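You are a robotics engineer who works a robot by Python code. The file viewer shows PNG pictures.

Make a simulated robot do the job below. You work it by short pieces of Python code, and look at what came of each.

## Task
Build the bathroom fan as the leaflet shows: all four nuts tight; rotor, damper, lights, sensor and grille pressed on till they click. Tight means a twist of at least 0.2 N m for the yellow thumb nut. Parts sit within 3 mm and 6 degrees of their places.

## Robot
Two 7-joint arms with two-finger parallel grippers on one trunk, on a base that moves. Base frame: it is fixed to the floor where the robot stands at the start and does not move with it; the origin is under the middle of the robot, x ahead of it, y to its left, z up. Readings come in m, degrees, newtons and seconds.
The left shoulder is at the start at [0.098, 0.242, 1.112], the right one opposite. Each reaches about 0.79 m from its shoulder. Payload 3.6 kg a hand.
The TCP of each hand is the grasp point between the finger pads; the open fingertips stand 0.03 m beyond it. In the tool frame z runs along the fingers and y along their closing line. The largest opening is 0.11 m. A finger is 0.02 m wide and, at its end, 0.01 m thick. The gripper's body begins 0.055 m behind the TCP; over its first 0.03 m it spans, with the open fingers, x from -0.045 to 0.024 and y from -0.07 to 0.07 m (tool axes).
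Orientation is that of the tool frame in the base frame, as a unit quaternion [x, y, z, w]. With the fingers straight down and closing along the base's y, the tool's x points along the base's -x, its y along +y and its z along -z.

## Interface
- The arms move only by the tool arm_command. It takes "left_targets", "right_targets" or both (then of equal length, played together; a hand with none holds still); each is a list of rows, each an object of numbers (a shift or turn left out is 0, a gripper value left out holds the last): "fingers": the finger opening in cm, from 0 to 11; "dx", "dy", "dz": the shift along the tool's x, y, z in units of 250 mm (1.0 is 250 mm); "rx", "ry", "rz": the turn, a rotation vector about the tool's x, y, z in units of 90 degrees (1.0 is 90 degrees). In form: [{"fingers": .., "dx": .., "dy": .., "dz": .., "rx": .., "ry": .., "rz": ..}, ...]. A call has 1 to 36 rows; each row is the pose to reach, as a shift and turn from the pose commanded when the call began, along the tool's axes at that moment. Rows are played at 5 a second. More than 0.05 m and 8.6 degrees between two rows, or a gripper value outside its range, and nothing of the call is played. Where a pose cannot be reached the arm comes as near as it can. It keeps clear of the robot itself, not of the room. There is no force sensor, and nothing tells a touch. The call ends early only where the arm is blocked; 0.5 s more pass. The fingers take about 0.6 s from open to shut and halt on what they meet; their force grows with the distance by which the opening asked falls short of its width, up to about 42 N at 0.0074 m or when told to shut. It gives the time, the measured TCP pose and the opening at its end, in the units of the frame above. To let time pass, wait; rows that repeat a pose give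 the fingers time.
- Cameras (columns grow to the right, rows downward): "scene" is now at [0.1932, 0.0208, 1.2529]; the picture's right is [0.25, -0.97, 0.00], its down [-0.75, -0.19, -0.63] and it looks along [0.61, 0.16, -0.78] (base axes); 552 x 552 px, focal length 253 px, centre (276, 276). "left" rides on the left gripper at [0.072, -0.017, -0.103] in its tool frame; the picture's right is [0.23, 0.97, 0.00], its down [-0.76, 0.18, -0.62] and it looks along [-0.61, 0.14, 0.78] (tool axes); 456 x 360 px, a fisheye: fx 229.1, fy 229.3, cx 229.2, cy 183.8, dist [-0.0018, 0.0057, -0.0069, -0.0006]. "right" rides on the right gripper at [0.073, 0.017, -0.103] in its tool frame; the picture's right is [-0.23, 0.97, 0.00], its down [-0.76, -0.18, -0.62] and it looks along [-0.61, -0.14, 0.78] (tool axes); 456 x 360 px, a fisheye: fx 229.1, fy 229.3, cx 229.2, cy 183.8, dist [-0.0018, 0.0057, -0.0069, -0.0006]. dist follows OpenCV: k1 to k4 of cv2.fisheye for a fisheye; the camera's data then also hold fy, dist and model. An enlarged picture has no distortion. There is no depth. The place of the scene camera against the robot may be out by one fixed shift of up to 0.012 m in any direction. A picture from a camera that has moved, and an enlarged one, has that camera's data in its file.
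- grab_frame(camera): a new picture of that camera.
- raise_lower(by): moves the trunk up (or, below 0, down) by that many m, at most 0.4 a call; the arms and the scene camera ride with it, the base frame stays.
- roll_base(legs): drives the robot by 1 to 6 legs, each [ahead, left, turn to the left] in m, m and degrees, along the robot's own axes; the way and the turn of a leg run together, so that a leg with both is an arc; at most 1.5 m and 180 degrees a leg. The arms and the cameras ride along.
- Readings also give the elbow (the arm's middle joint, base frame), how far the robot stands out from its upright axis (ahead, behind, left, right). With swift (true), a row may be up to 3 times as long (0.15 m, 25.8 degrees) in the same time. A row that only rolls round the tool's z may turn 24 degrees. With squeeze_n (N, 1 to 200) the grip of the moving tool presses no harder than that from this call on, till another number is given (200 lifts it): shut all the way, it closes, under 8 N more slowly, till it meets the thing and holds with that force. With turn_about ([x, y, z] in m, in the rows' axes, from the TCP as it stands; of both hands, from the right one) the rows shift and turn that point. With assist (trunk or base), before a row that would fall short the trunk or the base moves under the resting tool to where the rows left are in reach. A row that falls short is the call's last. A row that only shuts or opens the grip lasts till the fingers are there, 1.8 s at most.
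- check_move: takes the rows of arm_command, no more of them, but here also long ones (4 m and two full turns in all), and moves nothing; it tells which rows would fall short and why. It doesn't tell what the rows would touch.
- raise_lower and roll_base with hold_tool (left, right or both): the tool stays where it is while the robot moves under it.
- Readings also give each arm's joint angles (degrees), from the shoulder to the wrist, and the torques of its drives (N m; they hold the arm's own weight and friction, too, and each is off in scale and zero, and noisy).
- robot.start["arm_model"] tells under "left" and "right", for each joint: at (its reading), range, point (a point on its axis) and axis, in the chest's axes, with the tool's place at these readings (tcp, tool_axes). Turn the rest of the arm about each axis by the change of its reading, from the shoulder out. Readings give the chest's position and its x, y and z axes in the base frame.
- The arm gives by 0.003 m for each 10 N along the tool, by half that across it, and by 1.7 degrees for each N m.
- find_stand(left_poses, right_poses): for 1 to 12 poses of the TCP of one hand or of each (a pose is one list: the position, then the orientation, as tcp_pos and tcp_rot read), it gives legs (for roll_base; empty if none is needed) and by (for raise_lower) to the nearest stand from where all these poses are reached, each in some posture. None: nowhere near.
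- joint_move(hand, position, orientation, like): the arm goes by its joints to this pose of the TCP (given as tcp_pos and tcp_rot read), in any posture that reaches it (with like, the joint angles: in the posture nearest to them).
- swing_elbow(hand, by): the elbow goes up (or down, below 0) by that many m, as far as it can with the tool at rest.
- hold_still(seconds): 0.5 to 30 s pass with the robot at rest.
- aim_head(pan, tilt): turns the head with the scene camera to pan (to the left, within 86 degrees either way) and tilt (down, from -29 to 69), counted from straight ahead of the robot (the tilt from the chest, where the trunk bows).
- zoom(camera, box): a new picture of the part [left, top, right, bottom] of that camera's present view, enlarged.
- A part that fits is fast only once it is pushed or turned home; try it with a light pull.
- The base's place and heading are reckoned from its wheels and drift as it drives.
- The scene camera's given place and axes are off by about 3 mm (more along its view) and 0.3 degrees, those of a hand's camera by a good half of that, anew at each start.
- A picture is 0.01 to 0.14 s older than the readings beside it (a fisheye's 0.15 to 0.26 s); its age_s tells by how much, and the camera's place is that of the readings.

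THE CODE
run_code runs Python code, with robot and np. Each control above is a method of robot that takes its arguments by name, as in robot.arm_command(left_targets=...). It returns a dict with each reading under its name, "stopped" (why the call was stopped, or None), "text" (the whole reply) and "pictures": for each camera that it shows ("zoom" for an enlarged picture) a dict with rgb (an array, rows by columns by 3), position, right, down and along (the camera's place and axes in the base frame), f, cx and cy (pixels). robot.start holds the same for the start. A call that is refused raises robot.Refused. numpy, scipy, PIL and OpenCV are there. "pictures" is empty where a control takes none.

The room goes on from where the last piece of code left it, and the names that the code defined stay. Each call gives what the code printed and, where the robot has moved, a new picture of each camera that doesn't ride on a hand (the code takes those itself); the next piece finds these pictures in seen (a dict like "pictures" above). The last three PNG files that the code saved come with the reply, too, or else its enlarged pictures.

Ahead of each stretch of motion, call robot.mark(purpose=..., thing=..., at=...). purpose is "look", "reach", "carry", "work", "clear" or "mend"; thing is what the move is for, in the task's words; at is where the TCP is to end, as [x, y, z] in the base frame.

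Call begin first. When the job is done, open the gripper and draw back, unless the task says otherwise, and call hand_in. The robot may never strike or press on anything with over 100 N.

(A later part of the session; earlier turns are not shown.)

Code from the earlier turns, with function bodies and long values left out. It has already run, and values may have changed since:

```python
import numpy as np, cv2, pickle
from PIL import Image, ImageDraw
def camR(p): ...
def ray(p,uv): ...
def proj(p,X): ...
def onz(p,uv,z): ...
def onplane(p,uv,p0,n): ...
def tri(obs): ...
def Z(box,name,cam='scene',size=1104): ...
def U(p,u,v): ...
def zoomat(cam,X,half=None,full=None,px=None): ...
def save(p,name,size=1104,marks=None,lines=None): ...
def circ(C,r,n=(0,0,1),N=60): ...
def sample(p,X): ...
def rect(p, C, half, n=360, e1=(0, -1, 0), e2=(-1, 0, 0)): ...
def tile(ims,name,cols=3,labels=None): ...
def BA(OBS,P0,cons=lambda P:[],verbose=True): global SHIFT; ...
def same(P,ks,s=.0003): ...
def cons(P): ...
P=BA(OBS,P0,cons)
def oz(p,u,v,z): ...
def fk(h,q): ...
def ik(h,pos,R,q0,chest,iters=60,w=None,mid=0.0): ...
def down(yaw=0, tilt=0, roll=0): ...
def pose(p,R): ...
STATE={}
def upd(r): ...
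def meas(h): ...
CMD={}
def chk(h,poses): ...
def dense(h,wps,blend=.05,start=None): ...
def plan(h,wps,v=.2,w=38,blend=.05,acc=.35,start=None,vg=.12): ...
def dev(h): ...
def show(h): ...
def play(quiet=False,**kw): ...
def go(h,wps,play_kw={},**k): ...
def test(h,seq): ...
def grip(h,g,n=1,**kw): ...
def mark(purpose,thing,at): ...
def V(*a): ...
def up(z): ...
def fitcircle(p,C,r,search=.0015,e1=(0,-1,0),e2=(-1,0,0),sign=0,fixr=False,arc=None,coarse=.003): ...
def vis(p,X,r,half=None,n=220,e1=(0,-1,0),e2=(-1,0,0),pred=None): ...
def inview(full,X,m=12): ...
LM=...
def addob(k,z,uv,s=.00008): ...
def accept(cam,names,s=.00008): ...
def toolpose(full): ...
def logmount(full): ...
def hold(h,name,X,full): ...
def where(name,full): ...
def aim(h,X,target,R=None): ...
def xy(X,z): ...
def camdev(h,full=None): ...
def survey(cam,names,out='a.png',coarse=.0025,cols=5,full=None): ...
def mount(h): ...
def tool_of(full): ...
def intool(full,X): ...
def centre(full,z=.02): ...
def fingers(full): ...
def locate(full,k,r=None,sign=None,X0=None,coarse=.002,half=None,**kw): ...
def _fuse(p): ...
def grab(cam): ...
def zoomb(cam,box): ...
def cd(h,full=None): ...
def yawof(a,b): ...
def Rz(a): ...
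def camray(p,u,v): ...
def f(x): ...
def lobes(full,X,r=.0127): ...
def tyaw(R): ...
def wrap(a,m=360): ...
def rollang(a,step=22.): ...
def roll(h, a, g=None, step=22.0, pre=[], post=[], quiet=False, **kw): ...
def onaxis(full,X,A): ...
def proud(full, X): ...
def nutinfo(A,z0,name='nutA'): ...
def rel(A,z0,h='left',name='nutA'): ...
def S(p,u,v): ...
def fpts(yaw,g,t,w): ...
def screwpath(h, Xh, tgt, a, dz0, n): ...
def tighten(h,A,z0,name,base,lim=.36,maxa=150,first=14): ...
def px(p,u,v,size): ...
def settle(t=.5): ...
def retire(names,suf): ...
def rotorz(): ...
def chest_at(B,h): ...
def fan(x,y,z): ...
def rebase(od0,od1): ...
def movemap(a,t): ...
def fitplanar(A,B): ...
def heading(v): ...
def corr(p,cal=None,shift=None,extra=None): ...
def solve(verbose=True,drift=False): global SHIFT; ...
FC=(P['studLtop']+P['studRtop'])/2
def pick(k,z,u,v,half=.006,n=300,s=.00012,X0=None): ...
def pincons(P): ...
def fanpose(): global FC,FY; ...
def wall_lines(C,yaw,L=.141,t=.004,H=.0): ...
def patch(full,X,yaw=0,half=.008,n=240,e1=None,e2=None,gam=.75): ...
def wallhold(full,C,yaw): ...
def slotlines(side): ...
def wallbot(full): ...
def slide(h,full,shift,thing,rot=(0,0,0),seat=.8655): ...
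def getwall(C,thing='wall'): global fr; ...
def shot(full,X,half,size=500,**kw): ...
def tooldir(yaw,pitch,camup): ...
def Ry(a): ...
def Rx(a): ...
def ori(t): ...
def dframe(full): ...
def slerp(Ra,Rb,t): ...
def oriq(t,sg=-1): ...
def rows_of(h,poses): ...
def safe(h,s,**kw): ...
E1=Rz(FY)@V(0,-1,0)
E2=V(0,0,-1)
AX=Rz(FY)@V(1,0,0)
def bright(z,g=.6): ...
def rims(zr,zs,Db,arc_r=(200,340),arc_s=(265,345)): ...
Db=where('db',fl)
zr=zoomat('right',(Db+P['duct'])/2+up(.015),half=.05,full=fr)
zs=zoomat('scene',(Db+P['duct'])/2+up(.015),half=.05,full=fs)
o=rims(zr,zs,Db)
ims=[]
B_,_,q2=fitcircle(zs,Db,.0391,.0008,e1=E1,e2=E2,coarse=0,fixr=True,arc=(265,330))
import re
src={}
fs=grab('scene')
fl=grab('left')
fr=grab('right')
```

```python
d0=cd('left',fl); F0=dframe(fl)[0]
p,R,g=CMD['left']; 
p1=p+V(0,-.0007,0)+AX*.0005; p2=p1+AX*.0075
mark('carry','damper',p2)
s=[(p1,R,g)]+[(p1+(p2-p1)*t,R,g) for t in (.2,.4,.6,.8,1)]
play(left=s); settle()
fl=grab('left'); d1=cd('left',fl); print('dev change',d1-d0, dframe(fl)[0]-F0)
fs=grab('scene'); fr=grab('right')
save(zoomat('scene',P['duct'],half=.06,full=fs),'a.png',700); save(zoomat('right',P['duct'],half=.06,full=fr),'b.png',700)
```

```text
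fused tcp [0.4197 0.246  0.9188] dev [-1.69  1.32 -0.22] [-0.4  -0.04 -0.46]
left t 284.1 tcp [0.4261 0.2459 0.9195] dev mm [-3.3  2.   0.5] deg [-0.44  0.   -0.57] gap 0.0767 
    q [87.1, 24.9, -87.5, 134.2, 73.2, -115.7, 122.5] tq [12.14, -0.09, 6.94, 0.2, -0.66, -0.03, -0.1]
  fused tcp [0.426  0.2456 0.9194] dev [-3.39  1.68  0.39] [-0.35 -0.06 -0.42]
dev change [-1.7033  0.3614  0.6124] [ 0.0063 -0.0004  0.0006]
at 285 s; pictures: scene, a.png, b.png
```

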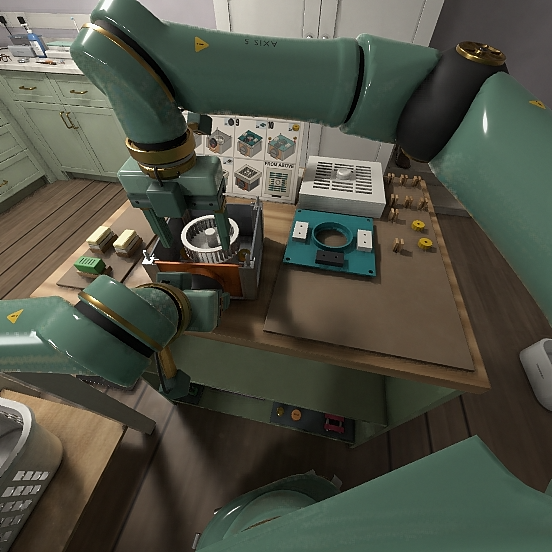

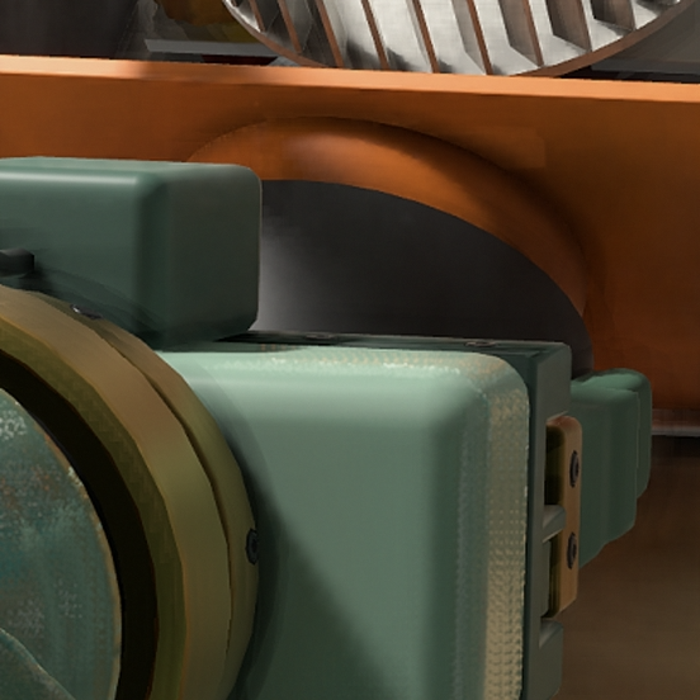

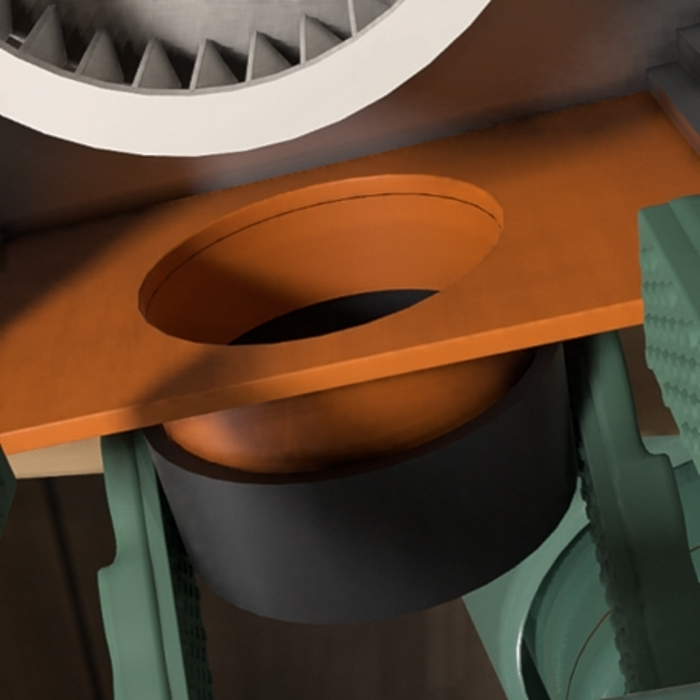

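```python
print([k for k in LM]); 
ims,lab=survey('scene',['FL','FR','BR'],out=None,full=fs)
i2,l2=survey('right',['FL','FR'],out=None,full=fr)
tile(ims+i2,'a.png',5,lab+l2)
Db=where('db',fl); print(Db-P['duct'])
zr=zoomat('right',P['duct']+up(.035),half=.025,full=fr); zs=zoomat('scene',P['duct']+up(.035),half=.025,full=fs)
th=np.radians(np.linspace(0,360,90))
def ring(C,r): return [C+r*(np.cos(t)*E1+np.sin(t)*E2) for t in th]
L=[ring(Db,.0391),ring(Db,.0356),ring(fan(-.0858,.0003,.9064),.035)]
save(zr,'b.png',700,lines=L); save(zs,'c.png',700,lines=L)
```

```text
['red1', 'red2', 'nutA', 'nutB', 'nutC', 'nutD', 'covFR', 'covFL', 'covBR', 'covBL', 'sockL1', 'sockL2', 'sockR1', 'sockR2', 'sockS1', 'sockS2', 'studLtop', 'studRtop', 'FL', 'BR', 'motL2', 'motR2', 'FR', 'BL']
s FL r2.00 q0.04 [ 0.14 -0.07]
s FR r1.44 q0.04 [ 0.13 -0.03]
s BR r2.00 q0.04 [ 0.   -0.14]
r FL r2.00 q0.15 [ 2.41 -0.53]
r FR r1.37 q0.03 [0.08 0.59]
[ 0.0038 -0.0004  0.0009]
at 285 s; pictures: a.png, b.png, c.png
```

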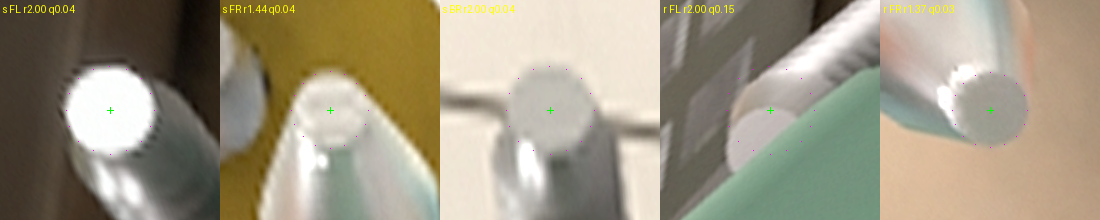

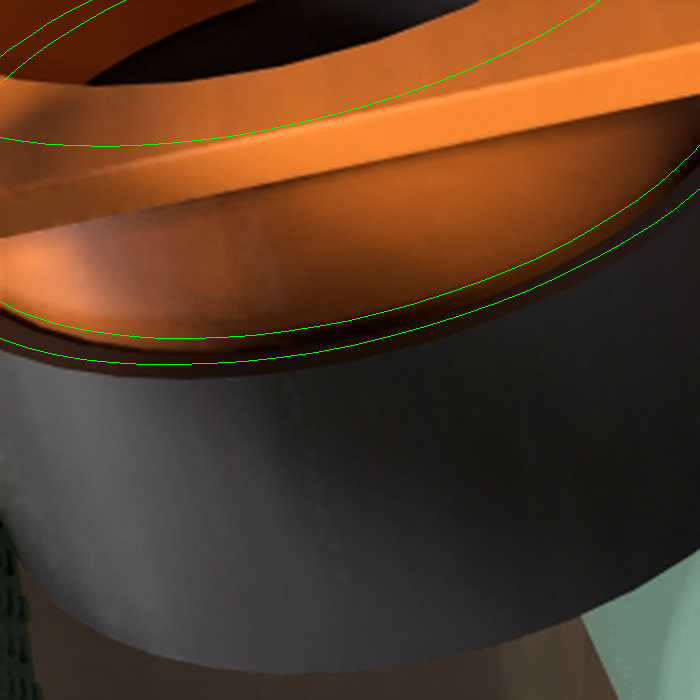

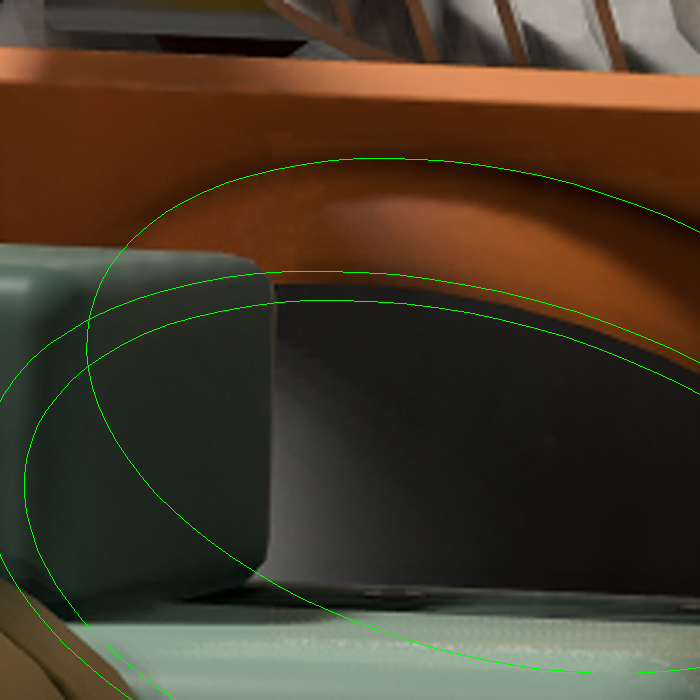

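```python
dR0=cd('right',fr); print(tool_of(fr)[0]-FC)
pR,RR,gR=CMD['right']; pR1=xy(pR,.931)
p,R,g=CMD['left']; p3=p+AX*.010
mark('work','damper',p3)
sr=plan('right',[(pR1,RR,gR)],v=.09)
n=len(sr); sl=[(p+(p3-p)*(k+1)/n,R,g) for k in range(n)]
print(test('right',sr))
play(left=sl,right=sr); settle()
fl=grab('left'); d2=cd('left',fl); print('dev change',d2-d0, dframe(fl)[0]-F0)
fs=grab('scene'); fr=grab('right'); cd('right',fr)
ims,lab=survey('scene',['FL','FR'],out=None,full=fs)
save(zoomat('scene',P['duct']+up(.05),half=.10,full=fs),'a.png',900); save(fr,'b.png',900)
```

```text
fused tcp [0.4905 0.2442 1.0045] dev [-2.04 -1.05 -0.52] [-0.46 -0.13 -0.23]
[-0.069  -0.0007  0.1105]
every row is in reach
left t 286.2 tcp [0.436  0.245  0.9175] dev mm [-3.4  1.1 -1.5] deg [-0.33 -0.11 -0.53] gap 0.0767 
    q [86.8, 24.4, -87.0, 131.9, 72.2, -113.9, 120.1] tq [13.04, -0.05, 6.98, 0.09, -0.51, -0.06, -0.05]
right t 286.2 tcp [0.4901 0.2435 0.9305] dev mm [-2.4 -1.8 -0.5] deg [-0.45 -0.18 -0.26] gap 0.0804 
    q [104.2, 11.0, -90.2, 89.8, -126.3, 110.6, 63.3] tq [15.98, -0.38, 6.25, 0.12, -0.01, -0.16, -0.02]
  fused tcp [0.4362 0.245  0.9177] dev [-3.21  1.09 -1.28] [-0.33 -0.07 -0.39]
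dev change [-1.5258 -0.2313 -1.0596] [ 0.0165 -0.001  -0.0011]
  fused tcp [0.4901 0.2438 0.931 ] dev [-2.42 -1.46 -0.02] [-0.34 -0.15 -0.2 ]
s FL r2.00 q0.03 [ 0.14 -0.16]
s FR r1.44 q0.03 [ 0.14 -0.12]
at 287 s; pictures: scene, a.png, b.png
```

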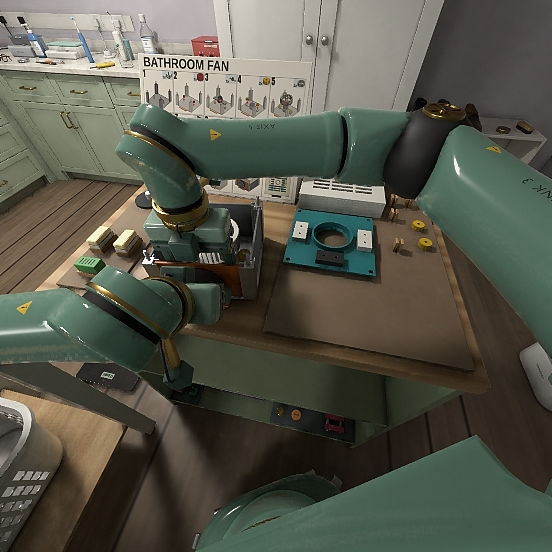

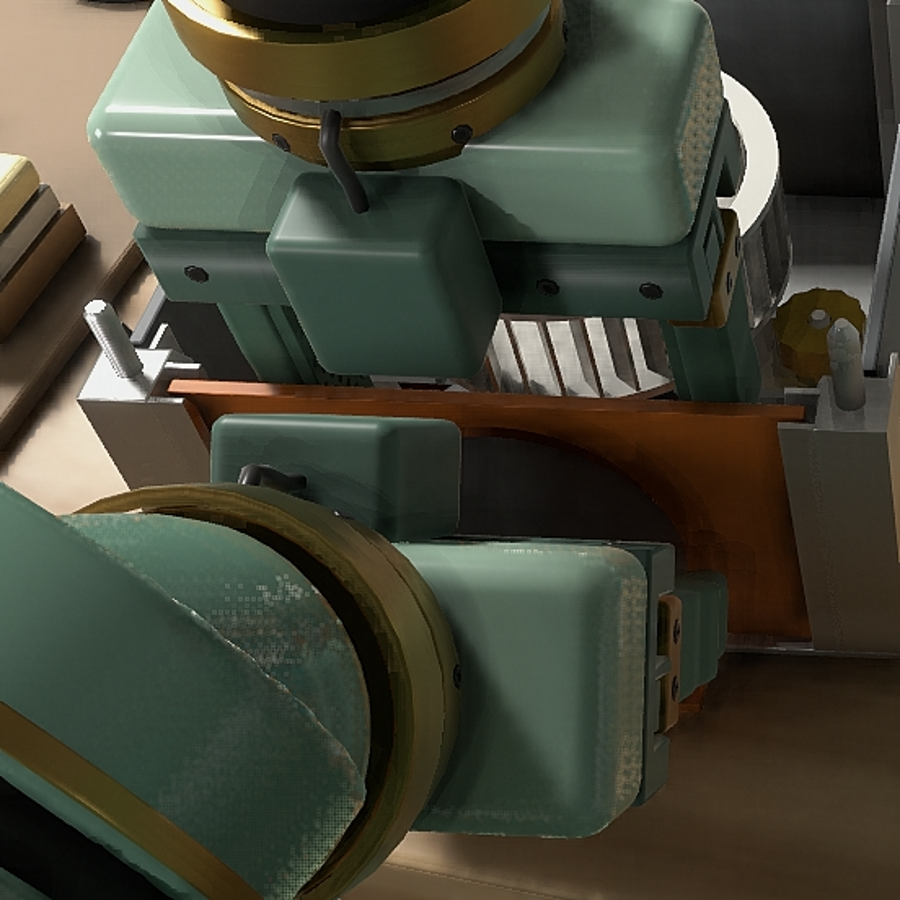

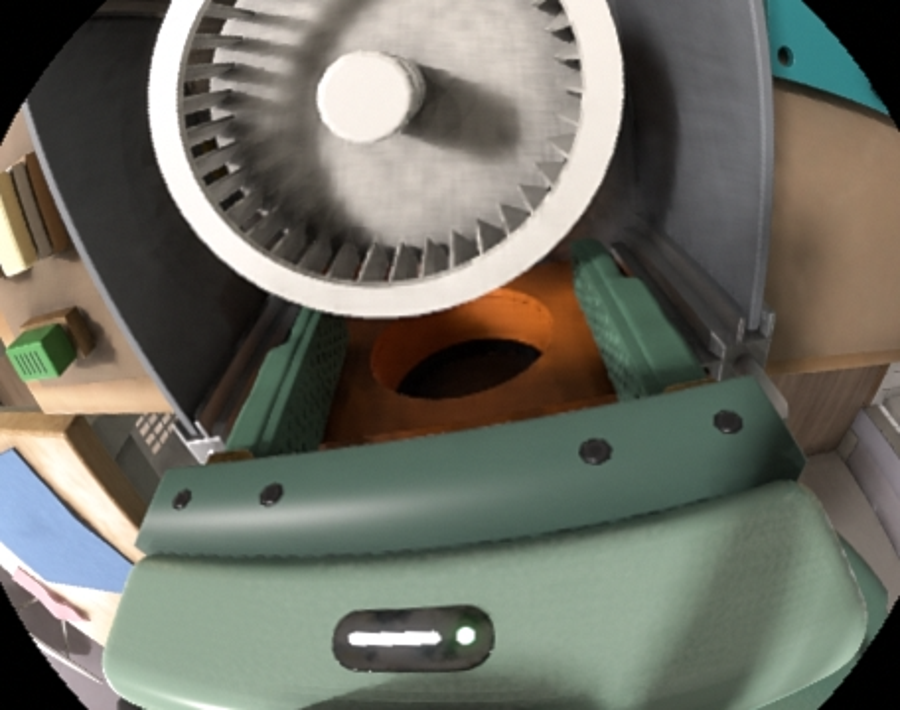

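```python
z=zoomat('scene',P['duct']+up(.05),half=.10,full=fs); c=corr(z); s=z['rgb'].shape[1]/900
def onpl(uv,p0,n):
    o,d=ray(c,np.array(uv)*s); return o+d*((p0-o)@n)/(d@n)
for full,pts in ((fr,[(330,374),(470,376),(275,250),(420,255)]),(fl,[(222,416),(452,420),(215,445),(400,445)])):
    p_,R_=tool_of(full)
    for uv in pts:
        X=onpl(uv,p_+R_@V(-.045,0,0),R_[:,0]); print(full['cam'],uv,np.round(R_.T@(X-p_),4),np.round(X,4))
```

```text
right (330, 374) [-0.045  -0.0134 -0.0612] [0.443  0.258  0.9904]
right (470, 376) [-0.045   0.0143 -0.0622] [0.4427 0.2303 0.9916]
right (275, 250) [-0.045  -0.0127 -0.0948] [0.4417 0.2575 1.024 ]
right (420, 255) [-0.045   0.0137 -0.0949] [0.4415 0.2312 1.0242]
left (222, 416) [-0.045   0.0303 -0.0579] [0.4306 0.2748 0.9911]
left (452, 420) [-0.045   0.0062 -0.0013] [0.4687 0.2511 0.9489]
left (215, 445) [-0.045  -0.0439 -0.2151] [0.3253 0.1996 1.1071]
left (400, 445) [-0.045  -0.0541 -0.1914] [0.3412 0.1895 1.0895]
at 287 s; pictures: 1015_zoom.png
```

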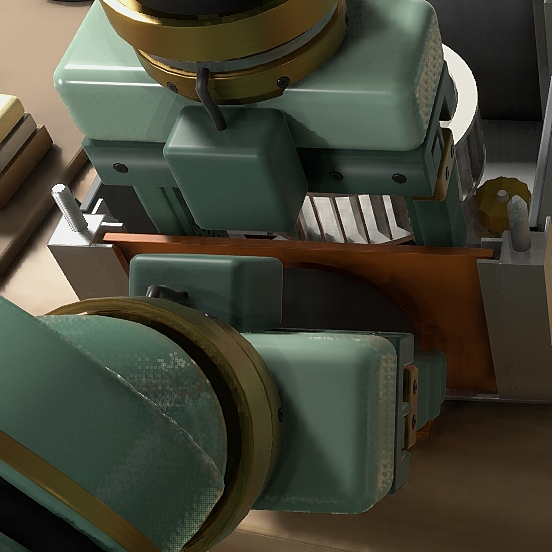

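```python
pR,RR,gR=CMD['right']; print(RR[:,2], tool_of(fr)[1][:,2])
zt=tool_of(fr)[1][:,2]; a_now=np.degrees(np.arctan2(zt[0],-zt[2]))
RR2=Ry(a_now+6)@RR; print(RR2[:,2])
assert RR2[0,2]<-.08
p,R,g=CMD['left']; p4=p+AX*.0073+up(.0005)
mark('work','damper',p4)
sr=plan('right',[(pR+AX*.0003,RR2,gR)],w=15)
n=len(sr); sl=[(p+(p4-p)*(k+1)/n,R,g) for k in range(n)]
play(left=sl,right=sr); settle()
fl=grab('left'); d3=cd('left',fl); print('dev change',d3-d0, dframe(fl)[0]-F0)
fs=grab('scene'); fr=grab('right'); dR1=cd('right',fr)
ims,lab=survey('scene',['FL','FR'],out=None,full=fs)
save(zoomat('scene',P['duct']+up(.03),half=.08,full=fs),'a.png',900)
```

```text
[ 0.0349 -0.0002 -0.9994] [ 0.0375 -0.0063 -0.9993]
[-0.1071 -0.0002 -0.9942]
left t 288.8 tcp [0.4428 0.2445 0.9199] dev mm [-3.9  0.7  0.4] deg [-0.19  0.15 -0.59] gap 0.0767 
    q [87.0, 24.3, -86.4, 130.5, 72.3, -112.6, 118.2] tq [13.99, 0.51, 7.73, -0.04, -1.08, -0.21, 0.08]
right t 288.8 tcp [0.4908 0.2433 0.9293] dev mm [-2.  -2.  -1.7] deg [-0.55 -0.19  0.  ] gap 0.0804 
    q [102.6, 11.2, -88.5, 84.6, -120.7, 111.7, 57.6] tq [15.59, -0.35, 6.14, 0.43, 0.25, 0.01, 0.04]
  fused tcp [0.4437 0.2446 0.9197] dev [-3.01  0.71  0.23] [-0.23  0.17 -0.53]
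dev change [-1.3206 -0.6133  0.4555] [ 0.024  -0.0014  0.0009]
  fused tcp [0.491  0.2435 0.9291] dev [-1.81 -1.75 -1.91] [-0.49 -0.25  0.02]
s FL r2.00 q0.04 [ 0.06 -0.16]
s FR r1.46 q0.04 [ 0.06 -0.11]
at 289 s; pictures: scene, a.png
```

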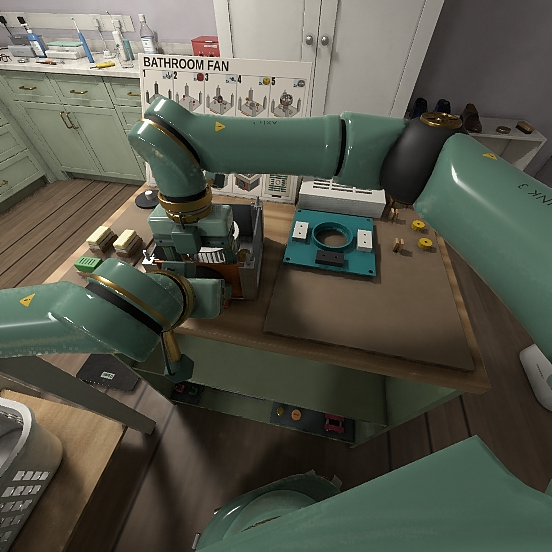

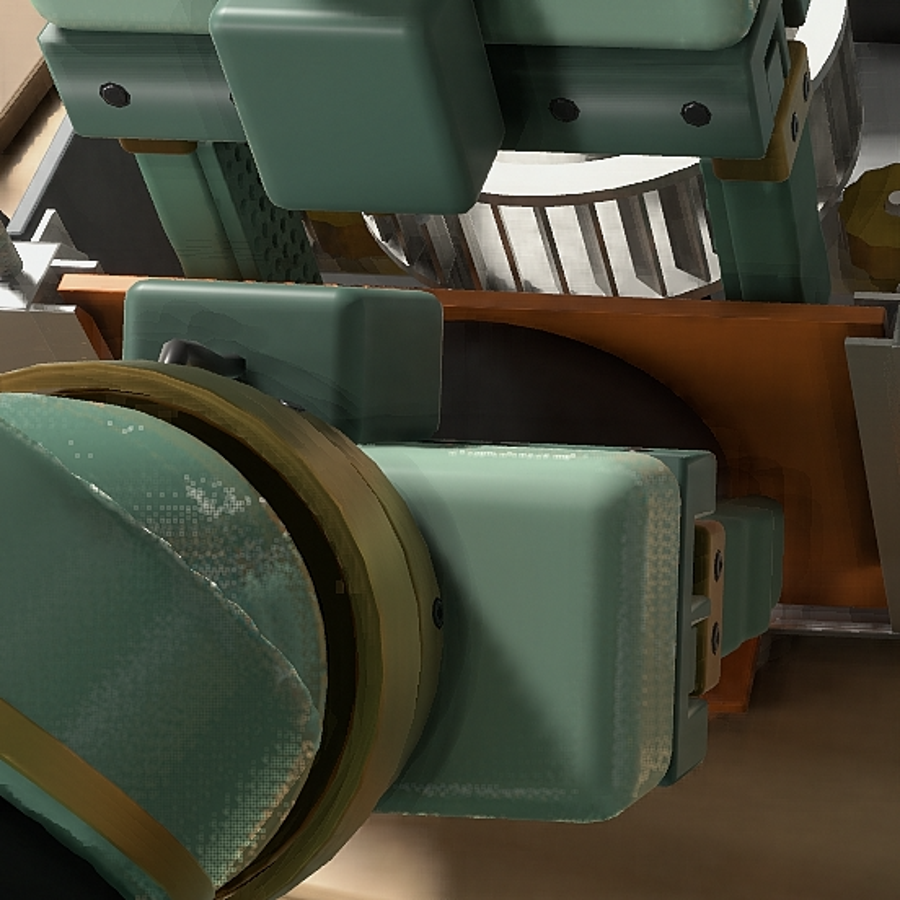

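```python
pL0,RL,gL=CMD['left']; pR0,RR,gR=CMD['right']; TL0=tool_of(fl)[0]; TR0=tool_of(fr)[0]
DL=AX*.0100+up(-.003); DR=-AX*.0078
mark('work','damper',pL0+DL)
ts=(.15,.35,.55,.75,.9,1)
play(left=[(pL0+DL*t,RL,gL) for t in ts],right=[(pR0+DR*t,RR,gR) for t in ts])
fs=grab('scene'); 
ims,lab=survey('scene',['FL','FR'],out=None,full=fs)
print('left moved',(meas('left')[0]-TL0)*1000,'right moved',(meas('right')[0]-TR0)*1000)
save(zoomat('scene',P['duct']+up(.03),half=.08,full=fs),'a.png',900)
```

```text
left t 290.7 tcp [0.4432 0.2446 0.9181] dev mm [-13.5   0.8   1.6] deg [-0.29  0.36 -0.63] gap 0.0767 
    q [86.8, 24.2, -86.3, 130.1, 72.2, -112.1, 117.6] tq [16.96, 0.47, 10.77, -8.02, -4.28, -1.11, -0.05]
right t 290.7 tcp [0.4887 0.2432 0.9304] dev mm [ 3.7 -2.1 -0.6] deg [-0.33 -1.91 -0.12] gap 0.0804 
    q [102.9, 11.4, -88.7, 85.9, -121.8, 111.3, 58.8] tq [12.29, -8.17, 6.89, 6.52, 4.76, 2.12, 0.16]
s FL r2.00 q0.04 [-0.03 -0.15]
s FR r1.49 q0.04 [-0.08 -0.1 ]
left moved [-0.501   0.0498 -1.6456] right moved [-2.3264 -0.3425  1.3124]
at 291 s; pictures: scene, a.png
```

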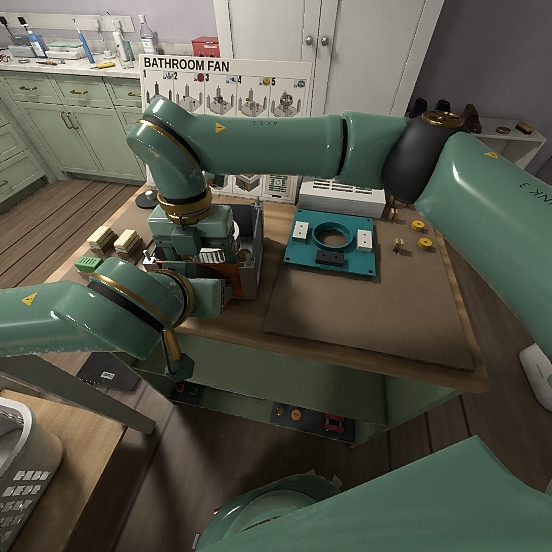

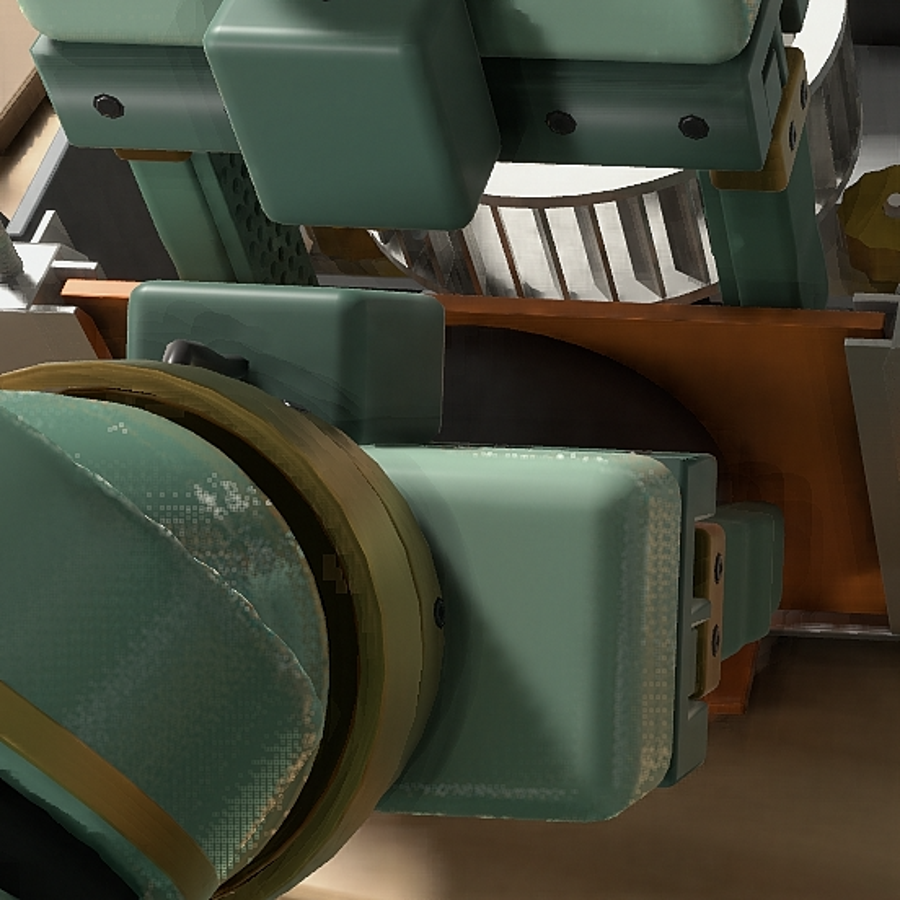

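```python
zs_press=zoomat('scene',fan(-.086,-.012,.942),half=.02,full=fs)
pl=pL0-AX*.0040+up(.0003)
mark('work','damper',pl)
ts=(.7,.35,0)
play(left=[(pL0+DL*t,RL,gL) for t in ts]+[(pL0+(pl-pL0)*t,RL,gL) for t in (.5,1)],right=[(pR0+DR*t,RR,gR) for t in ts]+[(pR0+AX*.002*t,RR,gR) for t in (.5,1)]); settle()
fl=grab('left'); d4=cd('left',fl); print('left moved',(tool_of(fl)[0]-TL0)*1000)
fs=grab('scene'); ims,lab=survey('scene',['FL','FR'],out=None,full=fs)
zs_pull=zoomat('scene',fan(-.086,-.012,.942),half=.02,full=fs)
save(zs_press,'a.png',600); save(zs_pull,'b.png',600)
```

```text
left t 292.2 tcp [0.4395 0.2454 0.9208] dev mm [-3.2  1.5  1. ] deg [-0.2  -0.21 -0.23] gap 0.0767 
    q [86.9, 24.4, -86.5, 131.4, 72.4, -113.5, 119.3] tq [13.07, 0.01, 7.11, -0.02, -0.58, -0.05, -0.09]
right t 292.2 tcp [0.4922 0.2428 0.929 ] dev mm [-2.6 -2.5 -2. ] deg [-0.55 -0.19  0.  ] gap 0.0804 
    q [102.6, 11.2, -88.7, 84.2, -120.5, 111.5, 57.2] tq [16.16, -0.34, 6.54, 0.37, 0.17, 0.08, 0.02]
  fused tcp [0.4403 0.2457 0.9203] dev [-2.42  1.88  0.46] [-0.36 -0.02 -0.42]
left moved [-3.4161  1.1949  0.5276]
s FL r2.00 q0.04 [ 0.08 -0.14]
s FR r1.45 q0.05 [ 0.06 -0.05]
at 293 s; pictures: scene, a.png, b.png
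```

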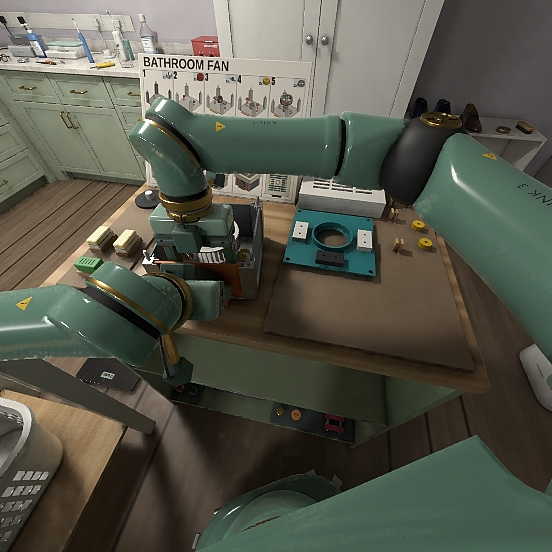

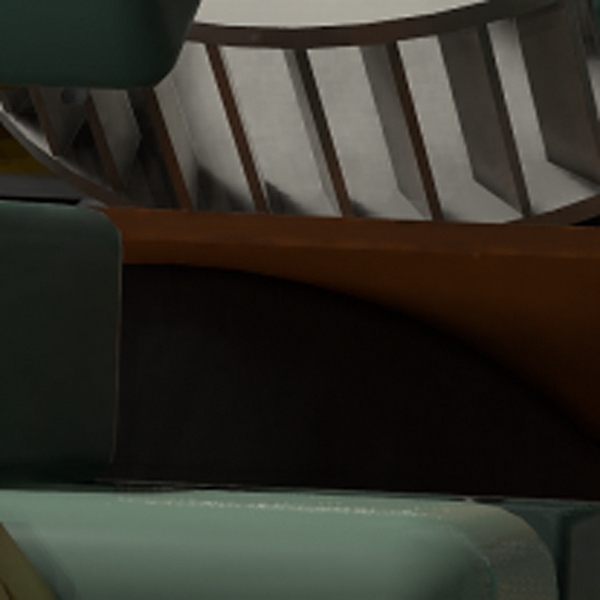

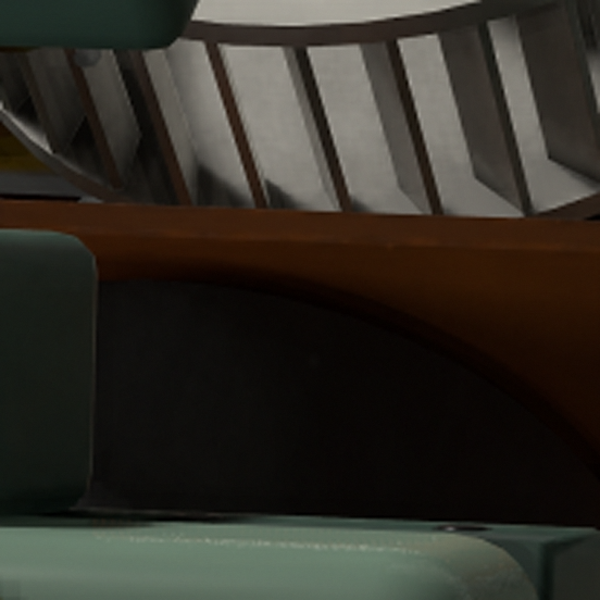

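```python
pc=pL0-AX*.029+up(-.0005); pe=pL0-AX*.0225+up(-.0005)
mark('mend','damper',pe)
s=plan('left',[(pc,RL,gL)],v=.06)
s+=[(pc+(pe-pc)*t,RL,gL) for t in (.3,.75,1)]
play(left=s); settle()
fl=grab('left'); d5=cd('left',fl); print(dframe(fl), where('db',fl)-P['duct'])
fs=grab('scene'); save(zoomat('scene',P['duct']+up(.03),half=.05,full=fs),'a.png',700)
```

```text
left t 294.1 tcp [0.4212 0.2461 0.9193] dev mm [-3.   2.1  0.3] deg [-0.37 -0.   -0.42] gap 0.0767 
    q [86.8, 25.1, -87.6, 135.2, 73.5, -116.7, 123.5] tq [12.84, -0.06, 6.68, 0.05, -0.63, -0.08, -0.05]
  fused tcp [0.4218 0.2453 0.9188] dev [-2.44  1.34 -0.17] [-0.38  0.   -0.38]
(array([0.4233, 0.2451, 0.9066]), array([ 1.    , -0.0004,  0.0027]), array([-0.0004, -1.    ,  0.0044])) [-0.0004 -0.0007  0.0003]
at 295 s; pictures: scene, a.png
```

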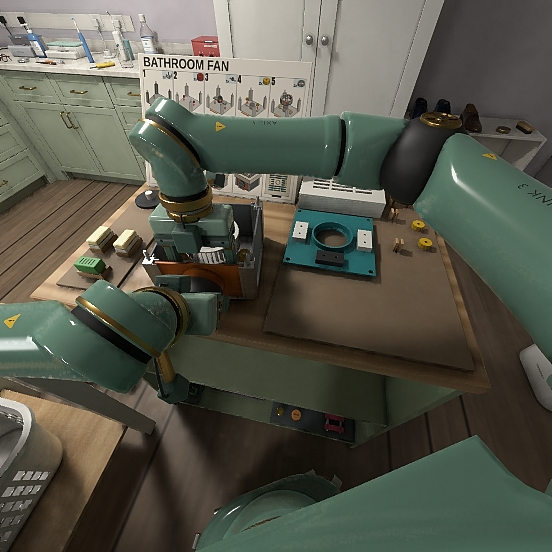

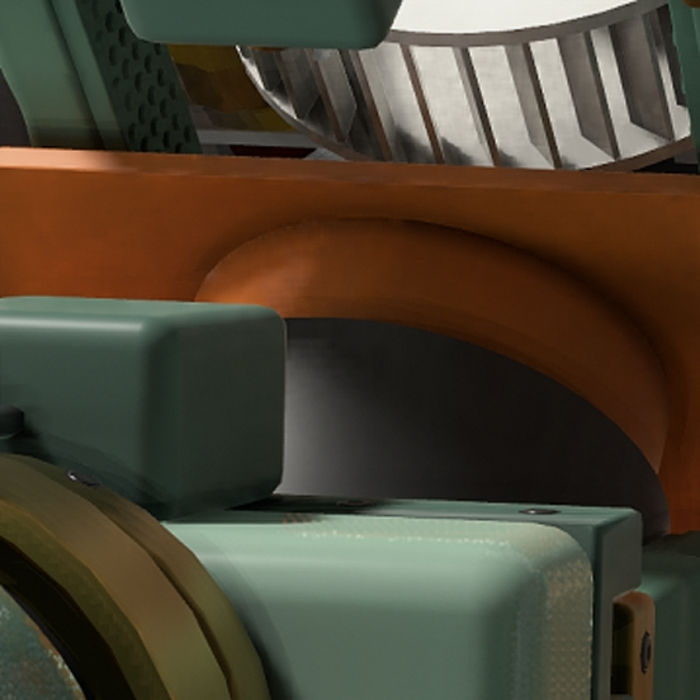

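```python
pL1=pL0+up(-.0005)
mark('work','damper',pL1)
play(left=[(pe+AX*.008*t,RL,gL) for t in (.2,.5,.8,1)],quiet=True)
d=dev('left')[0]; print('entry dev',d)
assert d[0]>-5.3
p=CMD['left'][0]
DL=AX*.0095+up(-.0033); DR=-AX*.0085
t1=(.15,.4,.65,.85,1); ts=(.15,.35,.55,.75,.9,1,1)
play(left=[(p+(pL1-p)*t,RL,gL) for t in t1]+[(pL1+DL*t,RL,gL) for t in ts],right=[(pR0+AX*.002*(1-t),RR,gR) for t in t1]+[(pR0+DR*t,RR,gR) for t in ts])
fs=grab('scene'); zs_press=zoomat('scene',fan(-.086,-.012,.942),half=.02,full=fs)
print('left moved',(meas('left')[0]-TL0)*1000,'right moved',(meas('right')[0]-TR0)*1000)
pl=pL1-AX*.0040+up(.0003)
ts=(.7,.35,0)
play(left=[(pL1+DL*t,RL,gL) for t in ts]+[(pL1+(pl-pL1)*t,RL,gL) for t in (.5,1)],right=[(pR0+DR*t,RR,gR) for t in ts]+[(pR0+AX*.002*t,RR,gR) for t in (.5,1)]); settle()
fl=grab('left'); d4=cd('left',fl); print('left moved',(tool_of(fl)[0]-TL0)*1000)
fs=grab('scene'); ims,lab=survey('scene',['FL','FR'],out=None,full=fs)
zs_pull=zoomat('scene',fan(-.086,-.012,.942),half=.02,full=fs)
save(zs_press,'a.png',600); save(zs_pull,'b.png',600)
```

```text
entry dev [-3.3074  2.0748 -1.1151]
left t 298.4 tcp [0.4433 0.2452 0.9194] dev mm [-12.9   1.4   3.7] deg [-0.29  0.26 -0.63] gap 0.0767 
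    q [86.5, 24.2, -86.1, 130.2, 72.1, -112.4, 117.6] tq [15.86, 1.32, 8.93, -6.86, -3.43, -0.79, 0.02]
right t 298.4 tcp [0.4893 0.2432 0.9325] dev mm [ 5.  -2.1  1.5] deg [-0.09 -2.14 -0.02] gap 0.0804 
    q [102.9, 11.4, -88.7, 86.2, -121.8, 111.1, 59.1] tq [10.71, -9.46, 7.12, 7.78, 5.62, 2.48, 0.16]
left moved [-0.401   0.6498 -0.3456] right moved [-1.7264 -0.3425  3.4124]
left t 299.6 tcp [0.441  0.246  0.9202] dev mm [-1.7  2.1  0.9] deg [-0.31 -0.11 -0.27] gap 0.0767 
    q [86.6, 24.5, -86.3, 131.2, 72.2, -113.5, 119.0] tq [13.28, -0.37, 6.8, 0.24, -0.56, -0.18, -0.02]
right t 299.6 tcp [0.4924 0.2436 0.9298] dev mm [-2.4 -1.7 -1.2] deg [-0.42  0.04  0.11] gap 0.0804 
    q [102.7, 11.2, -88.6, 84.2, -120.3, 111.5, 57.1] tq [16.13, -0.11, 6.24, -0.24, 0.16, -0.04, -0.04]
  fused tcp [0.441  0.2457 0.9196] dev [-1.69  1.84  0.3 ] [-0.32  0.   -0.4 ]
left moved [-2.681   1.155  -0.1309]
s FL r2.00 q0.03 [ 0.08 -0.16]
s FR r1.44 q0.04 [ 0.07 -0.07]
at 300 s; pictures: scene, a.png, b.png
```

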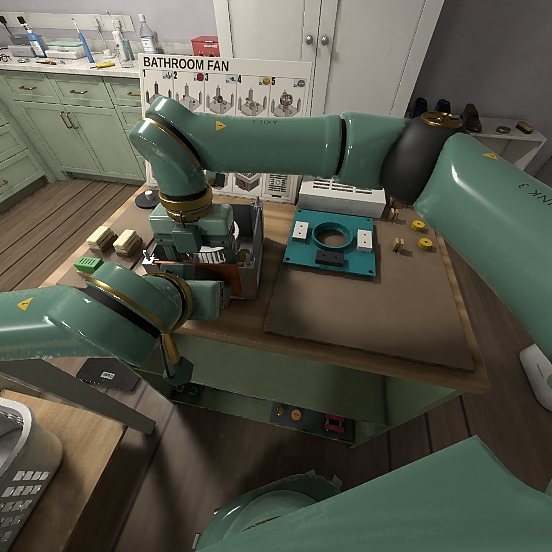

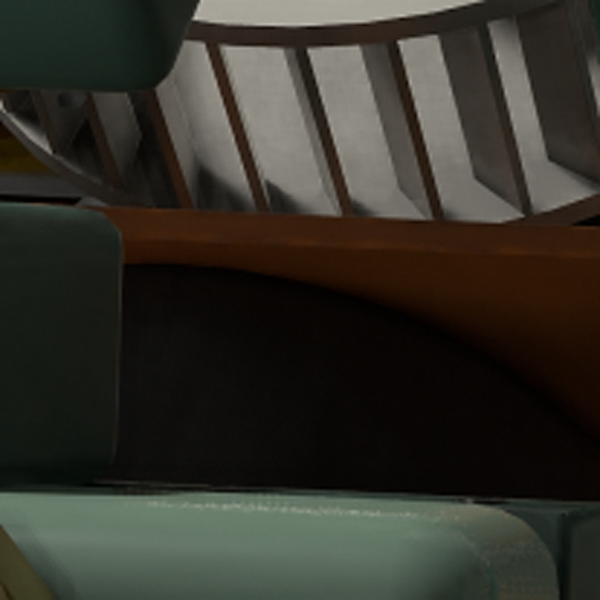

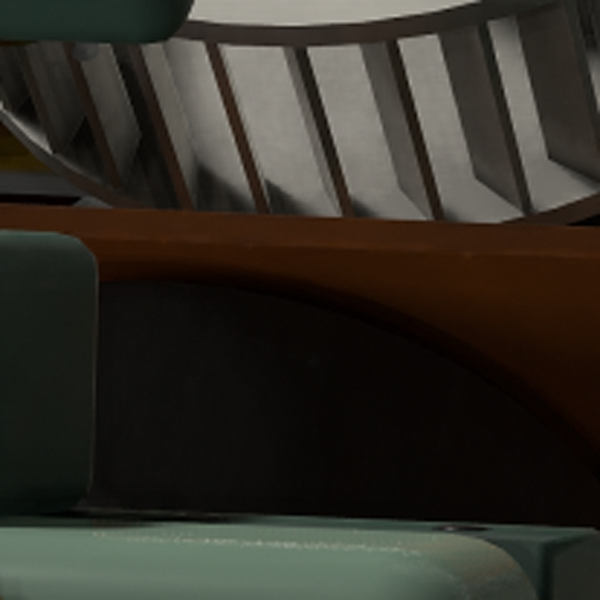

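```python
p=CMD['left'][0]; mark('work','damper',p-AX*.003)
play(left=[(p-AX*.003*t,RL,gL) for t in (.5,1)]); settle()
fl=grab('left'); d4=cd('left',fl); print('left moved',(tool_of(fl)[0]-TL0)*1000)
fs=grab('scene'); zs_pull=zoomat('scene',fan(-.086,-.012,.942),half=.02,full=fs); save(zs_pull,'b.png',600)
import os; print(sorted(os.listdir('.'))[:80])
```

```text
left t 300.9 tcp [0.4355 0.2458 0.9206] dev mm [-4.2  1.9  1.3] deg [-0.37 -0.   -0.42] gap 0.0767 
    q [86.6, 24.5, -86.5, 132.0, 72.4, -114.3, 120.0] tq [12.7, -0.46, 6.72, 0.39, -0.56, -0.13, -0.02]
  fused tcp [0.4367 0.2456 0.9201] dev [-3.    1.72  0.79] [-0.33 -0.07 -0.37]
left moved [-6.9904  1.0569  0.3554]
['.link', '.mark', '.new', '.shown', 'a.png', 'b.png', 'c.png', 'leaf.png', 'left.png', 'now.json', 'pics', 'printed.txt', 'right.png']
at 301 s; pictures: scene, b.png
```

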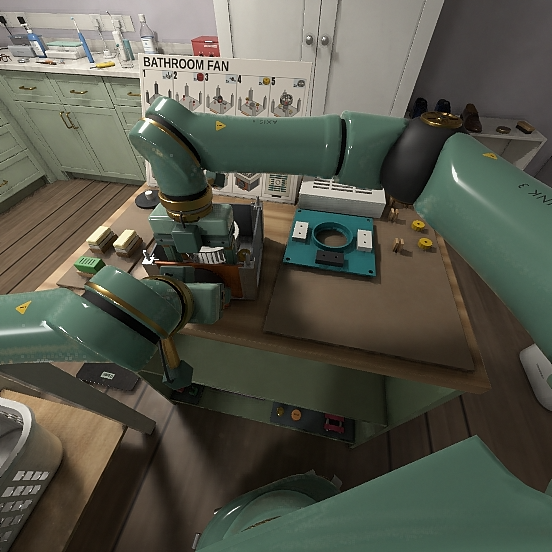

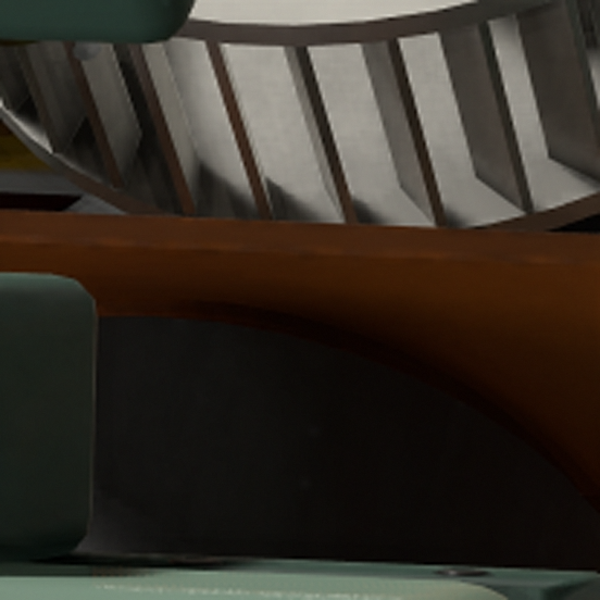

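```python
im=Image.open('leaf.png'); print(im.size); im.save('a.png')
ims,lab=survey('scene',['FL','FR'],out=None,full=fs)
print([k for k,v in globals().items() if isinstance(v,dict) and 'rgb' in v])
```

```text
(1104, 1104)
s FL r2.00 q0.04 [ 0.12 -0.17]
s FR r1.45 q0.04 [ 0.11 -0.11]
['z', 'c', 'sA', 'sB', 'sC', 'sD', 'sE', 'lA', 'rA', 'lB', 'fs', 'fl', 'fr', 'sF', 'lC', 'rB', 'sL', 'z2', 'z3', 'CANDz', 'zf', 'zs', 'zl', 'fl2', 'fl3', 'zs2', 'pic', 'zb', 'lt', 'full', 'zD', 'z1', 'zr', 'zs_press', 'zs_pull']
at 301 s; pictures: a.png
```

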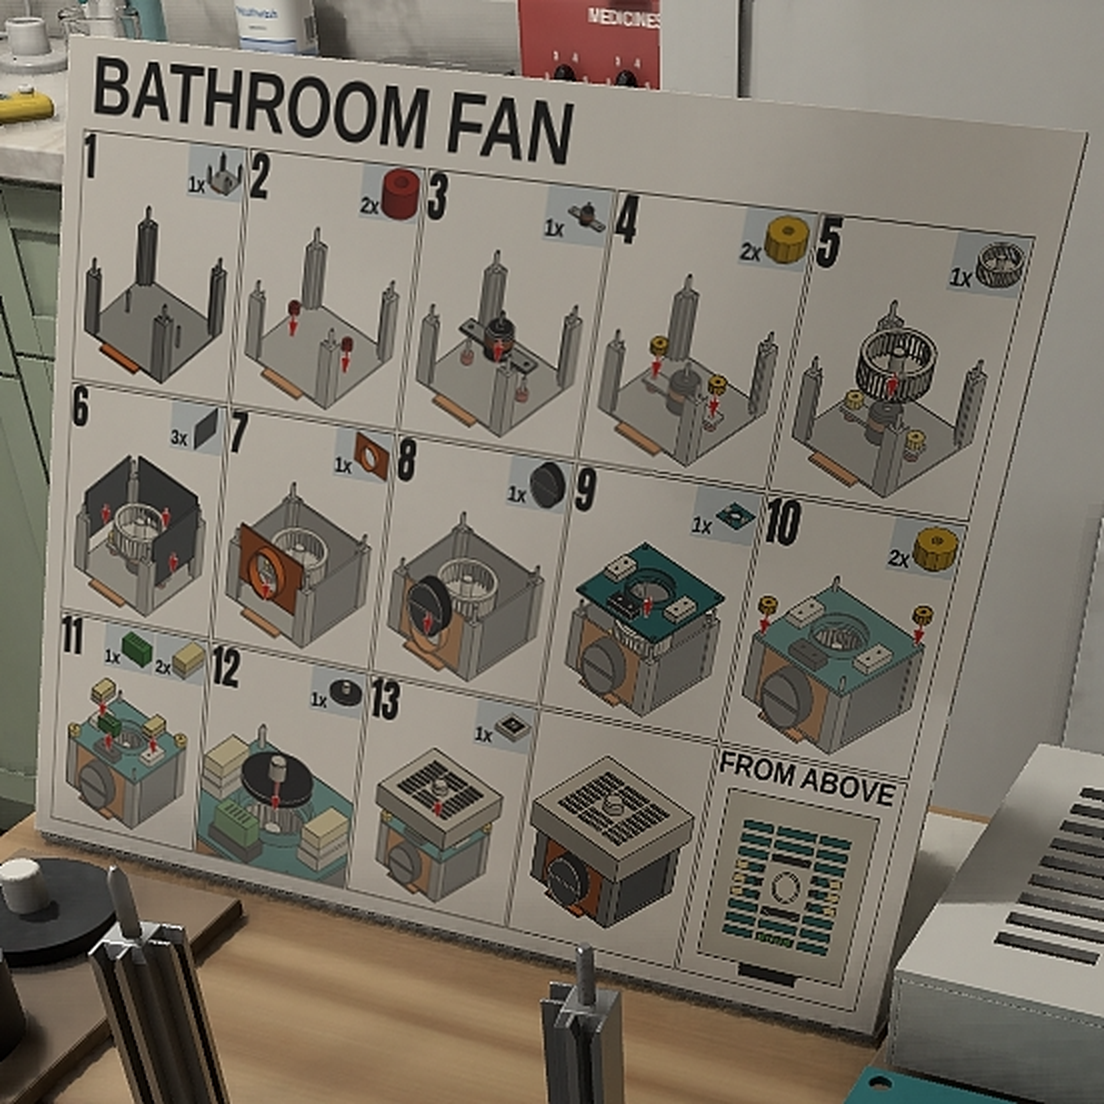

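```python
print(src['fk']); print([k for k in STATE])
save(zoomat('left',where('df',fl),half=.055,full=fl),'a.png',800)
```

```text
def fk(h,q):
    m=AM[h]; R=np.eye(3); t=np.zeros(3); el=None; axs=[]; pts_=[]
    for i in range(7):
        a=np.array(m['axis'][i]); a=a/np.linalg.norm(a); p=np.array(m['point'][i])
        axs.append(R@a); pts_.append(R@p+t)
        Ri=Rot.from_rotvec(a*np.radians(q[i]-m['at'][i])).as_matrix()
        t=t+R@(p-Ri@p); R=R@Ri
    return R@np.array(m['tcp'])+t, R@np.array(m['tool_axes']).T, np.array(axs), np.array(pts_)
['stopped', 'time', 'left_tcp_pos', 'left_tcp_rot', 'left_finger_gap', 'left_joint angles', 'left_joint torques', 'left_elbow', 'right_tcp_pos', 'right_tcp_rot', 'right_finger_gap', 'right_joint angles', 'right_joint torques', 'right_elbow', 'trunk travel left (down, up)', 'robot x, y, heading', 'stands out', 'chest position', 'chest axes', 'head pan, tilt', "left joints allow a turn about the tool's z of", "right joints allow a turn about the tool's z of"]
at 301 s; pictures: a.png
```

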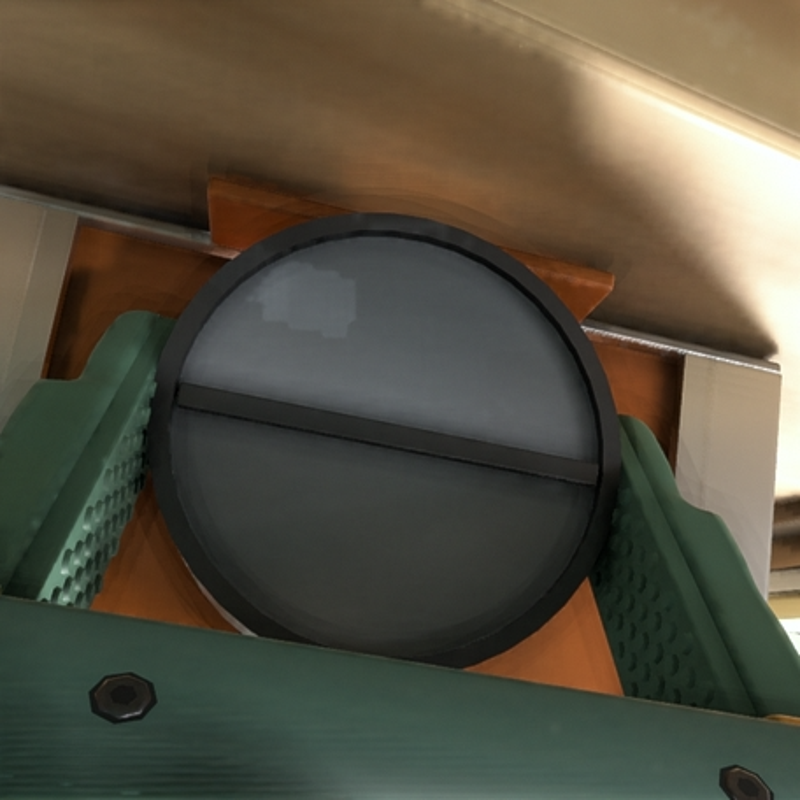

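```python
def wrench(h,dtau,q=None,lam=.02):
    q=STATE[h+'_joint angles'] if q is None else q
    p,R,axs,pts=fk(h,q); C=np.array(STATE['chest axes']).T
    J=np.array([np.r_[C@np.cross(a,p-o),C@a] for a,o in zip(axs,pts)])
    w=1/np.array([.45,.35,.25,.2,.1,.06,.04])
    A=np.vstack([J*w[:,None],np.diag([0,0,0,1,1,1])*.5]); b=np.r_[np.array(dtau)*w,np.zeros(6)]
    W=np.linalg.lstsq(A,b,rcond=None)[0]
    return np.round(W[:3],1),np.round(W[3:],2),np.round(J@W-dtau,2)
print(STATE['chest axes'])
b=np.array([13.2,-.1,7.0,.1,-.58,-.1,-.05])
for t in ([16.96, 0.47, 10.77, -8.02, -4.28, -1.11, -0.05],[15.86, 1.32, 8.93, -6.86, -3.43, -0.79, 0.02],[13.99, 0.51, 7.73, -0.04, -1.08, -0.21, 0.08],[13.07, 0.01, 7.11, -0.02, -0.58, -0.05, -0.09],[13.28, -0.37, 6.8, 0.24, -0.56, -0.18, -0.02]): print('L',wrench('left',np.array(t)-b))
b=np.array([16.05,-.25,6.3,.1,.12,0,0])
for t in ([12.29, -8.17, 6.89, 6.52, 4.76, 2.12, 0.16],[10.71, -9.46, 7.12, 7.78, 5.62, 2.48, 0.16]): print('R',wrench('right',np.array(t)-b))
```

```text
[[0.9171, 0.3329, -0.2194], [-0.3412, 0.94, 0.0], [0.2062, 0.0749, 0.9756]]
L (array([33.4, -4.3, -3.9]), array([-0.03,  0.33, -0.02]), array([ 0.25,  0.01, -0.07,  0.  , -0.  ,  0.  ,  0.  ]))
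L (array([27., -1., -7.]), array([-0.43, -0.08, -0.3 ]), array([-0.44, -0.03,  0.12, -0.  ,  0.  , -0.01, -0.  ]))
L (array([0.6, 2.2, 0.8]), array([-0.43, -0.32, -0.22]), array([-0.11, -0.01,  0.03, -0.  ,  0.  , -0.  , -0.  ]))
L (array([ 0.7,  0.6, -0.1]), array([-0.13,  0.08, -0.17]), array([ 0.16,  0.  , -0.04, -0.  , -0.  ,  0.  ,  0.  ]))
L (array([-0.9, -1.2, -0. ]), array([ 0.27, -0.08,  0.28]), array([-0.15,  0.  ,  0.04,  0.  , -0.  , -0.  , -0.  ]))
R (array([-23.4,  -1.2,  -0.3]), array([ 0.4 ,  0.21, -0.2 ]), array([-0.45, -0.01,  0.19, -0.  , -0.04,  0.01, -0.  ]))
R (array([-27.9,  -2.3,  -1. ]), array([ 0.73,  0.28, -0.24]), array([ 0.03, -0.01, -0.01, -0.  ,  0.  ,  0.  , -0.  ]))
at 301 s; pictures: none, as the robot has not moved
```

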